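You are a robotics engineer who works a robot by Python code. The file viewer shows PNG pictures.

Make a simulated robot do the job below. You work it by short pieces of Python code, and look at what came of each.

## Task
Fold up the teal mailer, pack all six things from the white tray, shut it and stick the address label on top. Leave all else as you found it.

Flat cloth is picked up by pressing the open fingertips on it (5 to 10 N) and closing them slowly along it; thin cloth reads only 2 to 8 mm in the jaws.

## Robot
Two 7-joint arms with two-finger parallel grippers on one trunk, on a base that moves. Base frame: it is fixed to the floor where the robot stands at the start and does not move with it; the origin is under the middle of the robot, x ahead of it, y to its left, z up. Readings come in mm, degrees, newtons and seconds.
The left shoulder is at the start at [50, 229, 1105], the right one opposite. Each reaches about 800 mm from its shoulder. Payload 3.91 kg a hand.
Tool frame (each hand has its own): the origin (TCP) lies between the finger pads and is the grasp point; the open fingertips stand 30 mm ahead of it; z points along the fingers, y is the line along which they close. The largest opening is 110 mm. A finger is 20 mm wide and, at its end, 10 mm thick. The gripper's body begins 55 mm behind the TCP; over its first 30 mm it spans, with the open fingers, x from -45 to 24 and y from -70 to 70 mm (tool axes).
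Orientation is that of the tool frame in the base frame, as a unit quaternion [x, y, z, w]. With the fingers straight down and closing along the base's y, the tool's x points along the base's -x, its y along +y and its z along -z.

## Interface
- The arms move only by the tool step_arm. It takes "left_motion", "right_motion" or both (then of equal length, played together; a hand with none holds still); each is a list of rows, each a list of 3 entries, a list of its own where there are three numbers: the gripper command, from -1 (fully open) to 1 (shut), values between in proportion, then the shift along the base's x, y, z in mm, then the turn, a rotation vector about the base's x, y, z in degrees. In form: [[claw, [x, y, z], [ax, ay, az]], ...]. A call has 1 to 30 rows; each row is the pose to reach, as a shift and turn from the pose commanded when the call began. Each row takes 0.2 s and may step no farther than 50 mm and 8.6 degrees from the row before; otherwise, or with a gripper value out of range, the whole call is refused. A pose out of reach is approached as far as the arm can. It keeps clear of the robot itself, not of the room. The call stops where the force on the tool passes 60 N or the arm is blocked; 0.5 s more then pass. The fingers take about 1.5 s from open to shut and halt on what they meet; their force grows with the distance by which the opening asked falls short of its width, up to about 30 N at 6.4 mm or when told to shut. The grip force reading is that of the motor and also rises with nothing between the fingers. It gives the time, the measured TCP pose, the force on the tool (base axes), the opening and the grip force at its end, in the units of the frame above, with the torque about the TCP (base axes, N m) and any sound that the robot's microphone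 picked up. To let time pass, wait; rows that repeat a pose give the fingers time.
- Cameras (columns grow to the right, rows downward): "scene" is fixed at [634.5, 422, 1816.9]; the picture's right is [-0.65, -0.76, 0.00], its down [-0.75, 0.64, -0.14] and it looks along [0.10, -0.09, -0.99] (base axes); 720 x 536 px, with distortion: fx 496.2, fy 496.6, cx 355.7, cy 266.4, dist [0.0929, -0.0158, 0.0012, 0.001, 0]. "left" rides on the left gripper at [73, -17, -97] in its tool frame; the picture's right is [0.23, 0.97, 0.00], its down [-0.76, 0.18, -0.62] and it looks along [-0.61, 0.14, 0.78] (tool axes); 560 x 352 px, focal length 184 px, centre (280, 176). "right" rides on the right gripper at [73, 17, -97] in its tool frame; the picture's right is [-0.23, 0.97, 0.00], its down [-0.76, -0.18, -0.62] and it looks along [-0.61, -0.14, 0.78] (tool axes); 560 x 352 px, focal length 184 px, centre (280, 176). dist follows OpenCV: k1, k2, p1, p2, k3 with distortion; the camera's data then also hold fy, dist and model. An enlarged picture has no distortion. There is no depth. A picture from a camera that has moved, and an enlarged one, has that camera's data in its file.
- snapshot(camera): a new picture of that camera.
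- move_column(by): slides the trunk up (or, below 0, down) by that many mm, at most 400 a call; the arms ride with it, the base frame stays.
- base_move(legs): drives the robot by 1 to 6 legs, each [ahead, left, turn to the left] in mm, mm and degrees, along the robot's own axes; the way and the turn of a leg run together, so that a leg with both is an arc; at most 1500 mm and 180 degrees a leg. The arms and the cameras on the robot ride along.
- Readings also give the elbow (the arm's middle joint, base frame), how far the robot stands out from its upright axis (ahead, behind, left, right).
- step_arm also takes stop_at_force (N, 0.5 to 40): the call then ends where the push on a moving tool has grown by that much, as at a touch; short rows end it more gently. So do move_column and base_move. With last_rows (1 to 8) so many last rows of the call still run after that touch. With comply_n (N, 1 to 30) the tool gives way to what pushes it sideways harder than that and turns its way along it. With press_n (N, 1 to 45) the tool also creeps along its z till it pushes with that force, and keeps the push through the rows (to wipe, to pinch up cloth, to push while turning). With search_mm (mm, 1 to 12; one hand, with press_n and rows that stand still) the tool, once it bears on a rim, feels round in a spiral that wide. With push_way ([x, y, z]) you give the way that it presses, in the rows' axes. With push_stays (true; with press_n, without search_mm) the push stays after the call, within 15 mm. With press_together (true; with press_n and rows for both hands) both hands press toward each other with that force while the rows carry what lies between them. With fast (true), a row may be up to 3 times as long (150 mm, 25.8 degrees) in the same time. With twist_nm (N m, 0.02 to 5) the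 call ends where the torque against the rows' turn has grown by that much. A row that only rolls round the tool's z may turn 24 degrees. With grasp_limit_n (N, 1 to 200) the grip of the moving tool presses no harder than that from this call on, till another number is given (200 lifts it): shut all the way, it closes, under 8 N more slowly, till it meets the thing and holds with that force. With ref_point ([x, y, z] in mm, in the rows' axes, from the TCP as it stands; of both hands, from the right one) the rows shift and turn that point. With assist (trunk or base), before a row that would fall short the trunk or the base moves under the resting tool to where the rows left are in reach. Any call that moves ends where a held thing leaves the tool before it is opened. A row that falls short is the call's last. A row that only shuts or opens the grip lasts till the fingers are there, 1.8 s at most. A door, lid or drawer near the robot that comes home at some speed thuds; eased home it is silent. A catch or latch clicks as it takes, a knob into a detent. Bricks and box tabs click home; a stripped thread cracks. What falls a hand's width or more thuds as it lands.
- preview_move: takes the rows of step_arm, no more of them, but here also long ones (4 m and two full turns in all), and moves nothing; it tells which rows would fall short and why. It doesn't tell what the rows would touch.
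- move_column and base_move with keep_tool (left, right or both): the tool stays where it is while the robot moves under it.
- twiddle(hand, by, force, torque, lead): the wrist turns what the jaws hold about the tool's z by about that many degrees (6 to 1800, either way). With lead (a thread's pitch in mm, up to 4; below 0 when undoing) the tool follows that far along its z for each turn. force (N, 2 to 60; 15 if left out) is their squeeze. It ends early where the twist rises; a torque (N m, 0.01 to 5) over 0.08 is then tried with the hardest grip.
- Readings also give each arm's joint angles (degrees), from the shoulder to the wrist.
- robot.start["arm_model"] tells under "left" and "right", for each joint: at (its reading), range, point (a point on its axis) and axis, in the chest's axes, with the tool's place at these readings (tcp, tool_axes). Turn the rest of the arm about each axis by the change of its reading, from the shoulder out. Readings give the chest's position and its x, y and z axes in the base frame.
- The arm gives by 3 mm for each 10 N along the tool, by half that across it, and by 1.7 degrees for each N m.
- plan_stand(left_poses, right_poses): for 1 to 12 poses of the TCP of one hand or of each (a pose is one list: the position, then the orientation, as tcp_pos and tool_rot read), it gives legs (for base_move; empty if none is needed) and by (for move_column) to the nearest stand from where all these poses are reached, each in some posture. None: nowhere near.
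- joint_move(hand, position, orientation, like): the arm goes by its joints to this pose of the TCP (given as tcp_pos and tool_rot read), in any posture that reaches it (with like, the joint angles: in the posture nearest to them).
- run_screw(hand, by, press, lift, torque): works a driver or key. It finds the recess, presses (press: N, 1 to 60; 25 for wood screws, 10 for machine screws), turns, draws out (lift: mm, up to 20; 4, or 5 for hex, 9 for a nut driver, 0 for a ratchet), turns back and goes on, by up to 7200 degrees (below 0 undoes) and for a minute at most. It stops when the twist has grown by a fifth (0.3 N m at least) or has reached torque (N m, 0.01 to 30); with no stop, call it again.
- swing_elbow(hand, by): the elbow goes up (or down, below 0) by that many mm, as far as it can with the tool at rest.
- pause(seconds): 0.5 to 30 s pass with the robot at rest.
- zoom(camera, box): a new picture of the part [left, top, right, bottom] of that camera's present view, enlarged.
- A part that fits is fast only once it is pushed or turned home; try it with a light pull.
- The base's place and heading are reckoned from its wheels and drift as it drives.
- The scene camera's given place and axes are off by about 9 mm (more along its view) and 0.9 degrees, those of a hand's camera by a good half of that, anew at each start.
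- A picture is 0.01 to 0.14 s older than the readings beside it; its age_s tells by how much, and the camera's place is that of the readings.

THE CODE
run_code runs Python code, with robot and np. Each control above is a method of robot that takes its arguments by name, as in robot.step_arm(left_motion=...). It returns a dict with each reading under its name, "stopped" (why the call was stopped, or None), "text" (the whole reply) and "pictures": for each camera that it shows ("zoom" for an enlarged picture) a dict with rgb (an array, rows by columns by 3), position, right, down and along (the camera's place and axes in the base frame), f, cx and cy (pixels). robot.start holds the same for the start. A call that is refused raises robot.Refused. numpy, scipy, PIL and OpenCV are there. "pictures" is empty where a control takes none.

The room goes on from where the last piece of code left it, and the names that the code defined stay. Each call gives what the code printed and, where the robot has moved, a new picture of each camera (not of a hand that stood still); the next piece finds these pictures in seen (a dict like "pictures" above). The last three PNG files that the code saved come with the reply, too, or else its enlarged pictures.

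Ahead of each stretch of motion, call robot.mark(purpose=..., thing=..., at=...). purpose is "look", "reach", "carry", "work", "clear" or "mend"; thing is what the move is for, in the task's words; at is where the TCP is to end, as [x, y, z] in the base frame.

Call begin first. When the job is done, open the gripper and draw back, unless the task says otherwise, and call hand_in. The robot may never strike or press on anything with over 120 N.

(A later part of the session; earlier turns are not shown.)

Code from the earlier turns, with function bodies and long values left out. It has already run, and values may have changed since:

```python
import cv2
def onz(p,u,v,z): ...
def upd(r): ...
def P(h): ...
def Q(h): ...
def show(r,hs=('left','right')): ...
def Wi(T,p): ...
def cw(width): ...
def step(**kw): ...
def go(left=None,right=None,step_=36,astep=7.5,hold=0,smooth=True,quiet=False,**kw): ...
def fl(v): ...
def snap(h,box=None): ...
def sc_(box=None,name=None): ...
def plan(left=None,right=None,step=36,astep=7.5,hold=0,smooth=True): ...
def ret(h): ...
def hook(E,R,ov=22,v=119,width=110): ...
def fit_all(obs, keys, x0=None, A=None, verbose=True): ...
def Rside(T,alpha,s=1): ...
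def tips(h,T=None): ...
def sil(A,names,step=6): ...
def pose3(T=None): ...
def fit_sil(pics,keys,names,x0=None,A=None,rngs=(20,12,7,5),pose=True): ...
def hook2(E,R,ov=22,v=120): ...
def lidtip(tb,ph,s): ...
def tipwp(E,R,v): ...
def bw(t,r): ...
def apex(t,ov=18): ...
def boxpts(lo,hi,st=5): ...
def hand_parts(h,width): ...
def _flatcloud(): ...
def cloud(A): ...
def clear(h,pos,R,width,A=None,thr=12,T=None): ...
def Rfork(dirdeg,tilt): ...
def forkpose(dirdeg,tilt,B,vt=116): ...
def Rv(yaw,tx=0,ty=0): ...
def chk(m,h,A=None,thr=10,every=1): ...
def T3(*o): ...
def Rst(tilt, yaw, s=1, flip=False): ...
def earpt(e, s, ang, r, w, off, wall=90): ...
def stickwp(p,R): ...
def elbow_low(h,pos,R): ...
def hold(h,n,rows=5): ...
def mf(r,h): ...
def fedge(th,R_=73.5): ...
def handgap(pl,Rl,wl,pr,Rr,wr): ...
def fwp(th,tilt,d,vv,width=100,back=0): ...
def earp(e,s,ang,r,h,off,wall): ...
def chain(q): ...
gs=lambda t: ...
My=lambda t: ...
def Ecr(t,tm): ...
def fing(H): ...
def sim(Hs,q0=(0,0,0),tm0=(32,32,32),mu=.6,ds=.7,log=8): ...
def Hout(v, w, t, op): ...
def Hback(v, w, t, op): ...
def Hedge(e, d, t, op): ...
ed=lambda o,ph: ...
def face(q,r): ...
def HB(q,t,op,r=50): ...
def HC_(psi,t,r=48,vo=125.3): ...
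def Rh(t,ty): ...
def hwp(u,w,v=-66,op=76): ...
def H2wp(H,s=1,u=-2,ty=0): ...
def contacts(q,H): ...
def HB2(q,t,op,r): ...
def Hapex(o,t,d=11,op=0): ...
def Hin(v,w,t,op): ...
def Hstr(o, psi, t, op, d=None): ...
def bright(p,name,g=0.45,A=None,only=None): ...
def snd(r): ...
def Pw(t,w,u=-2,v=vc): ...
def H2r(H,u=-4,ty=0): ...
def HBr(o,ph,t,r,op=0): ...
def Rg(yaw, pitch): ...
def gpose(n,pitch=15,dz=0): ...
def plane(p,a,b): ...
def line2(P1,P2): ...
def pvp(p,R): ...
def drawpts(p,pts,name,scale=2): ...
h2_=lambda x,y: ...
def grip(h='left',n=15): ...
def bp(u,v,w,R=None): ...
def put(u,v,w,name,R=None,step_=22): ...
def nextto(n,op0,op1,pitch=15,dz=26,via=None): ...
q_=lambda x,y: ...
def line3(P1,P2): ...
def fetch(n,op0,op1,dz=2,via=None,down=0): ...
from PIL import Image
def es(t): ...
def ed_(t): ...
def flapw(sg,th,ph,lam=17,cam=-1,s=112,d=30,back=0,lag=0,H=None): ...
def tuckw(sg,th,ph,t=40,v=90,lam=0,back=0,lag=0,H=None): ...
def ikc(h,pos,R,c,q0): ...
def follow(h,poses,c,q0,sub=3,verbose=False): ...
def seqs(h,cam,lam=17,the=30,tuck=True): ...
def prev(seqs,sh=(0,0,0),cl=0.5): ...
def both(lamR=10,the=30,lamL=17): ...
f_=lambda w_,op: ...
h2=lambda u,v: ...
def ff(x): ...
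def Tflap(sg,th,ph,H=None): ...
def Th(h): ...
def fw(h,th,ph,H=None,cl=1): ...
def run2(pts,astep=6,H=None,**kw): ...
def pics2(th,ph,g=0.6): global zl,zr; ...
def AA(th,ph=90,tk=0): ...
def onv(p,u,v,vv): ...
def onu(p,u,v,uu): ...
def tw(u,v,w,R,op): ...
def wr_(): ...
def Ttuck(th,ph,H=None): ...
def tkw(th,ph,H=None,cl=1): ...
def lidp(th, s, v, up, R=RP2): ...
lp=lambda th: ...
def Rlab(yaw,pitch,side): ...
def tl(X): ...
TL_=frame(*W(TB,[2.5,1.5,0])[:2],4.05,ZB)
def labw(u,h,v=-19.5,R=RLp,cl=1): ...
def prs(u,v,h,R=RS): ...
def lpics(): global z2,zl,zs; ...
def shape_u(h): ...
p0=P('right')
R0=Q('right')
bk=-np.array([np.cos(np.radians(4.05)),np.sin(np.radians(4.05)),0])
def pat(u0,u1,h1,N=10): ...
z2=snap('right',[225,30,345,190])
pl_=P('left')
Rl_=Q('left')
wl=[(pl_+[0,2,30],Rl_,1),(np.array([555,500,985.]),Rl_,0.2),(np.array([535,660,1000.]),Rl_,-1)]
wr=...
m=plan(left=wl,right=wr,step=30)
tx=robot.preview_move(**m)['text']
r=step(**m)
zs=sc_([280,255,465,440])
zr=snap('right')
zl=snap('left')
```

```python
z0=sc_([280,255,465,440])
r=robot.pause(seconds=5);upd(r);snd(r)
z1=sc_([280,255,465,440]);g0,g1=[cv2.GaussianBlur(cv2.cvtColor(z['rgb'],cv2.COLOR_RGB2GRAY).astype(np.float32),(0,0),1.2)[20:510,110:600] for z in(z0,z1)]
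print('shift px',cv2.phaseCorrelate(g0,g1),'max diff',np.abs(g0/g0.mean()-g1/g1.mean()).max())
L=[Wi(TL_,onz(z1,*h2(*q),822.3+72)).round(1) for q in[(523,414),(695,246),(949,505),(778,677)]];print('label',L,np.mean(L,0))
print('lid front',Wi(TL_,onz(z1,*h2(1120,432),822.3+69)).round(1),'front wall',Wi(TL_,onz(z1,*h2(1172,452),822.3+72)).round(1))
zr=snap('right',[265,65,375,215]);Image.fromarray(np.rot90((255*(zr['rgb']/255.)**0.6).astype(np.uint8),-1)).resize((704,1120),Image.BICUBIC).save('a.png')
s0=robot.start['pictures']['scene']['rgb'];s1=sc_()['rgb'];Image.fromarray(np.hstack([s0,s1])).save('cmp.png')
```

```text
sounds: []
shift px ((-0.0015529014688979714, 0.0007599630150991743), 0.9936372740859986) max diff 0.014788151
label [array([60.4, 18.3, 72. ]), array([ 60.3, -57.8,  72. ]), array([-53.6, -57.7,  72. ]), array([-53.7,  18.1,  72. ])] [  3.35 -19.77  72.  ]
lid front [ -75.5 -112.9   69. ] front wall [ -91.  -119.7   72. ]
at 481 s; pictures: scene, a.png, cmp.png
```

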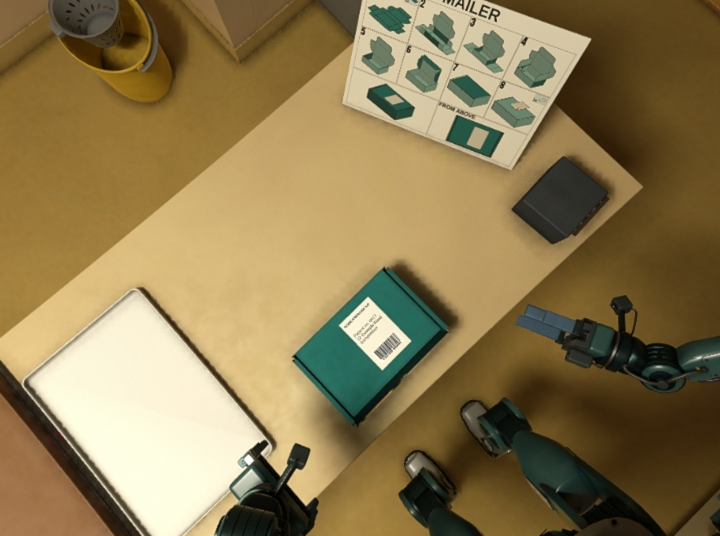

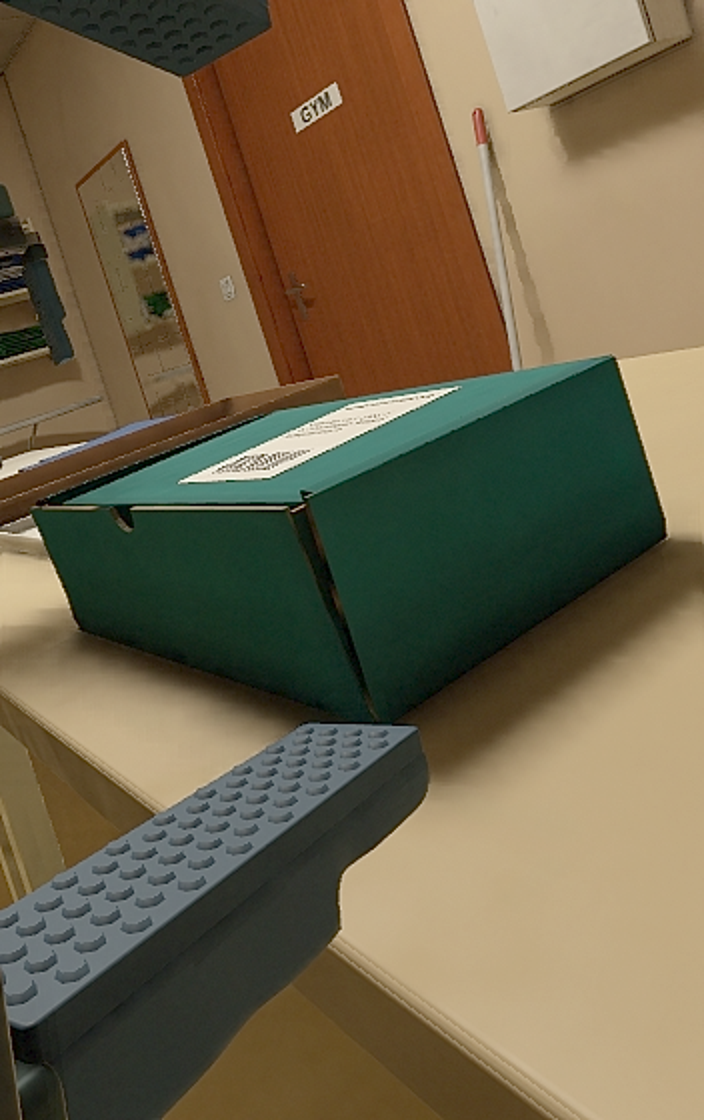

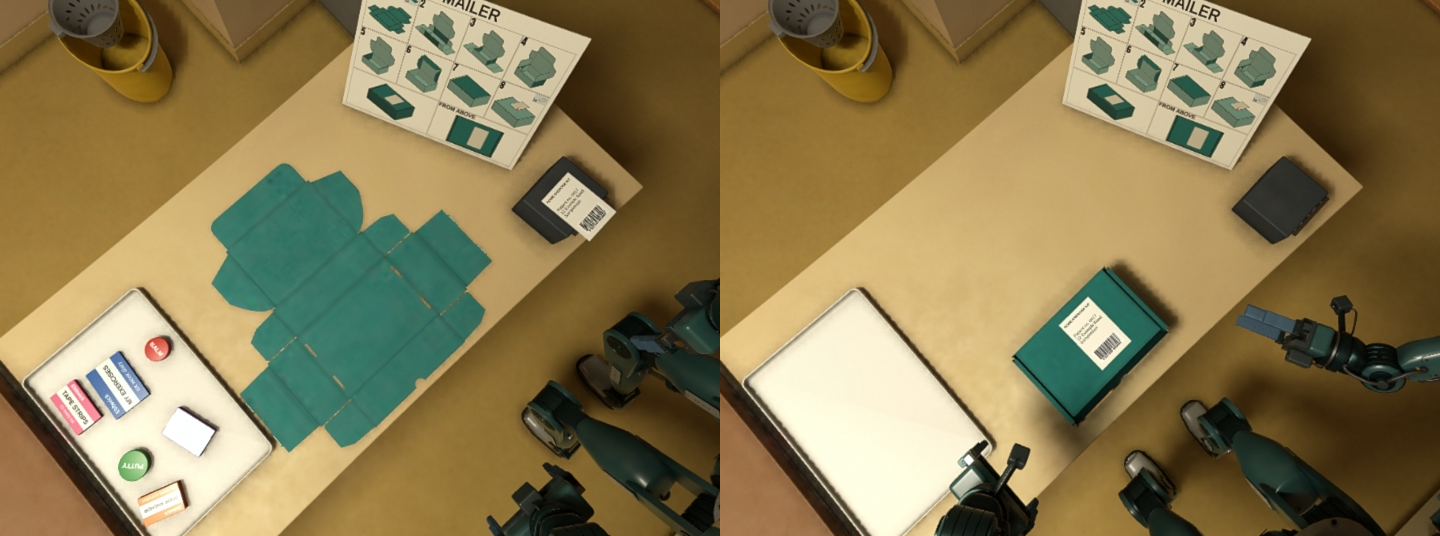

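Request:
hand_in()

```text
Handed in.
```

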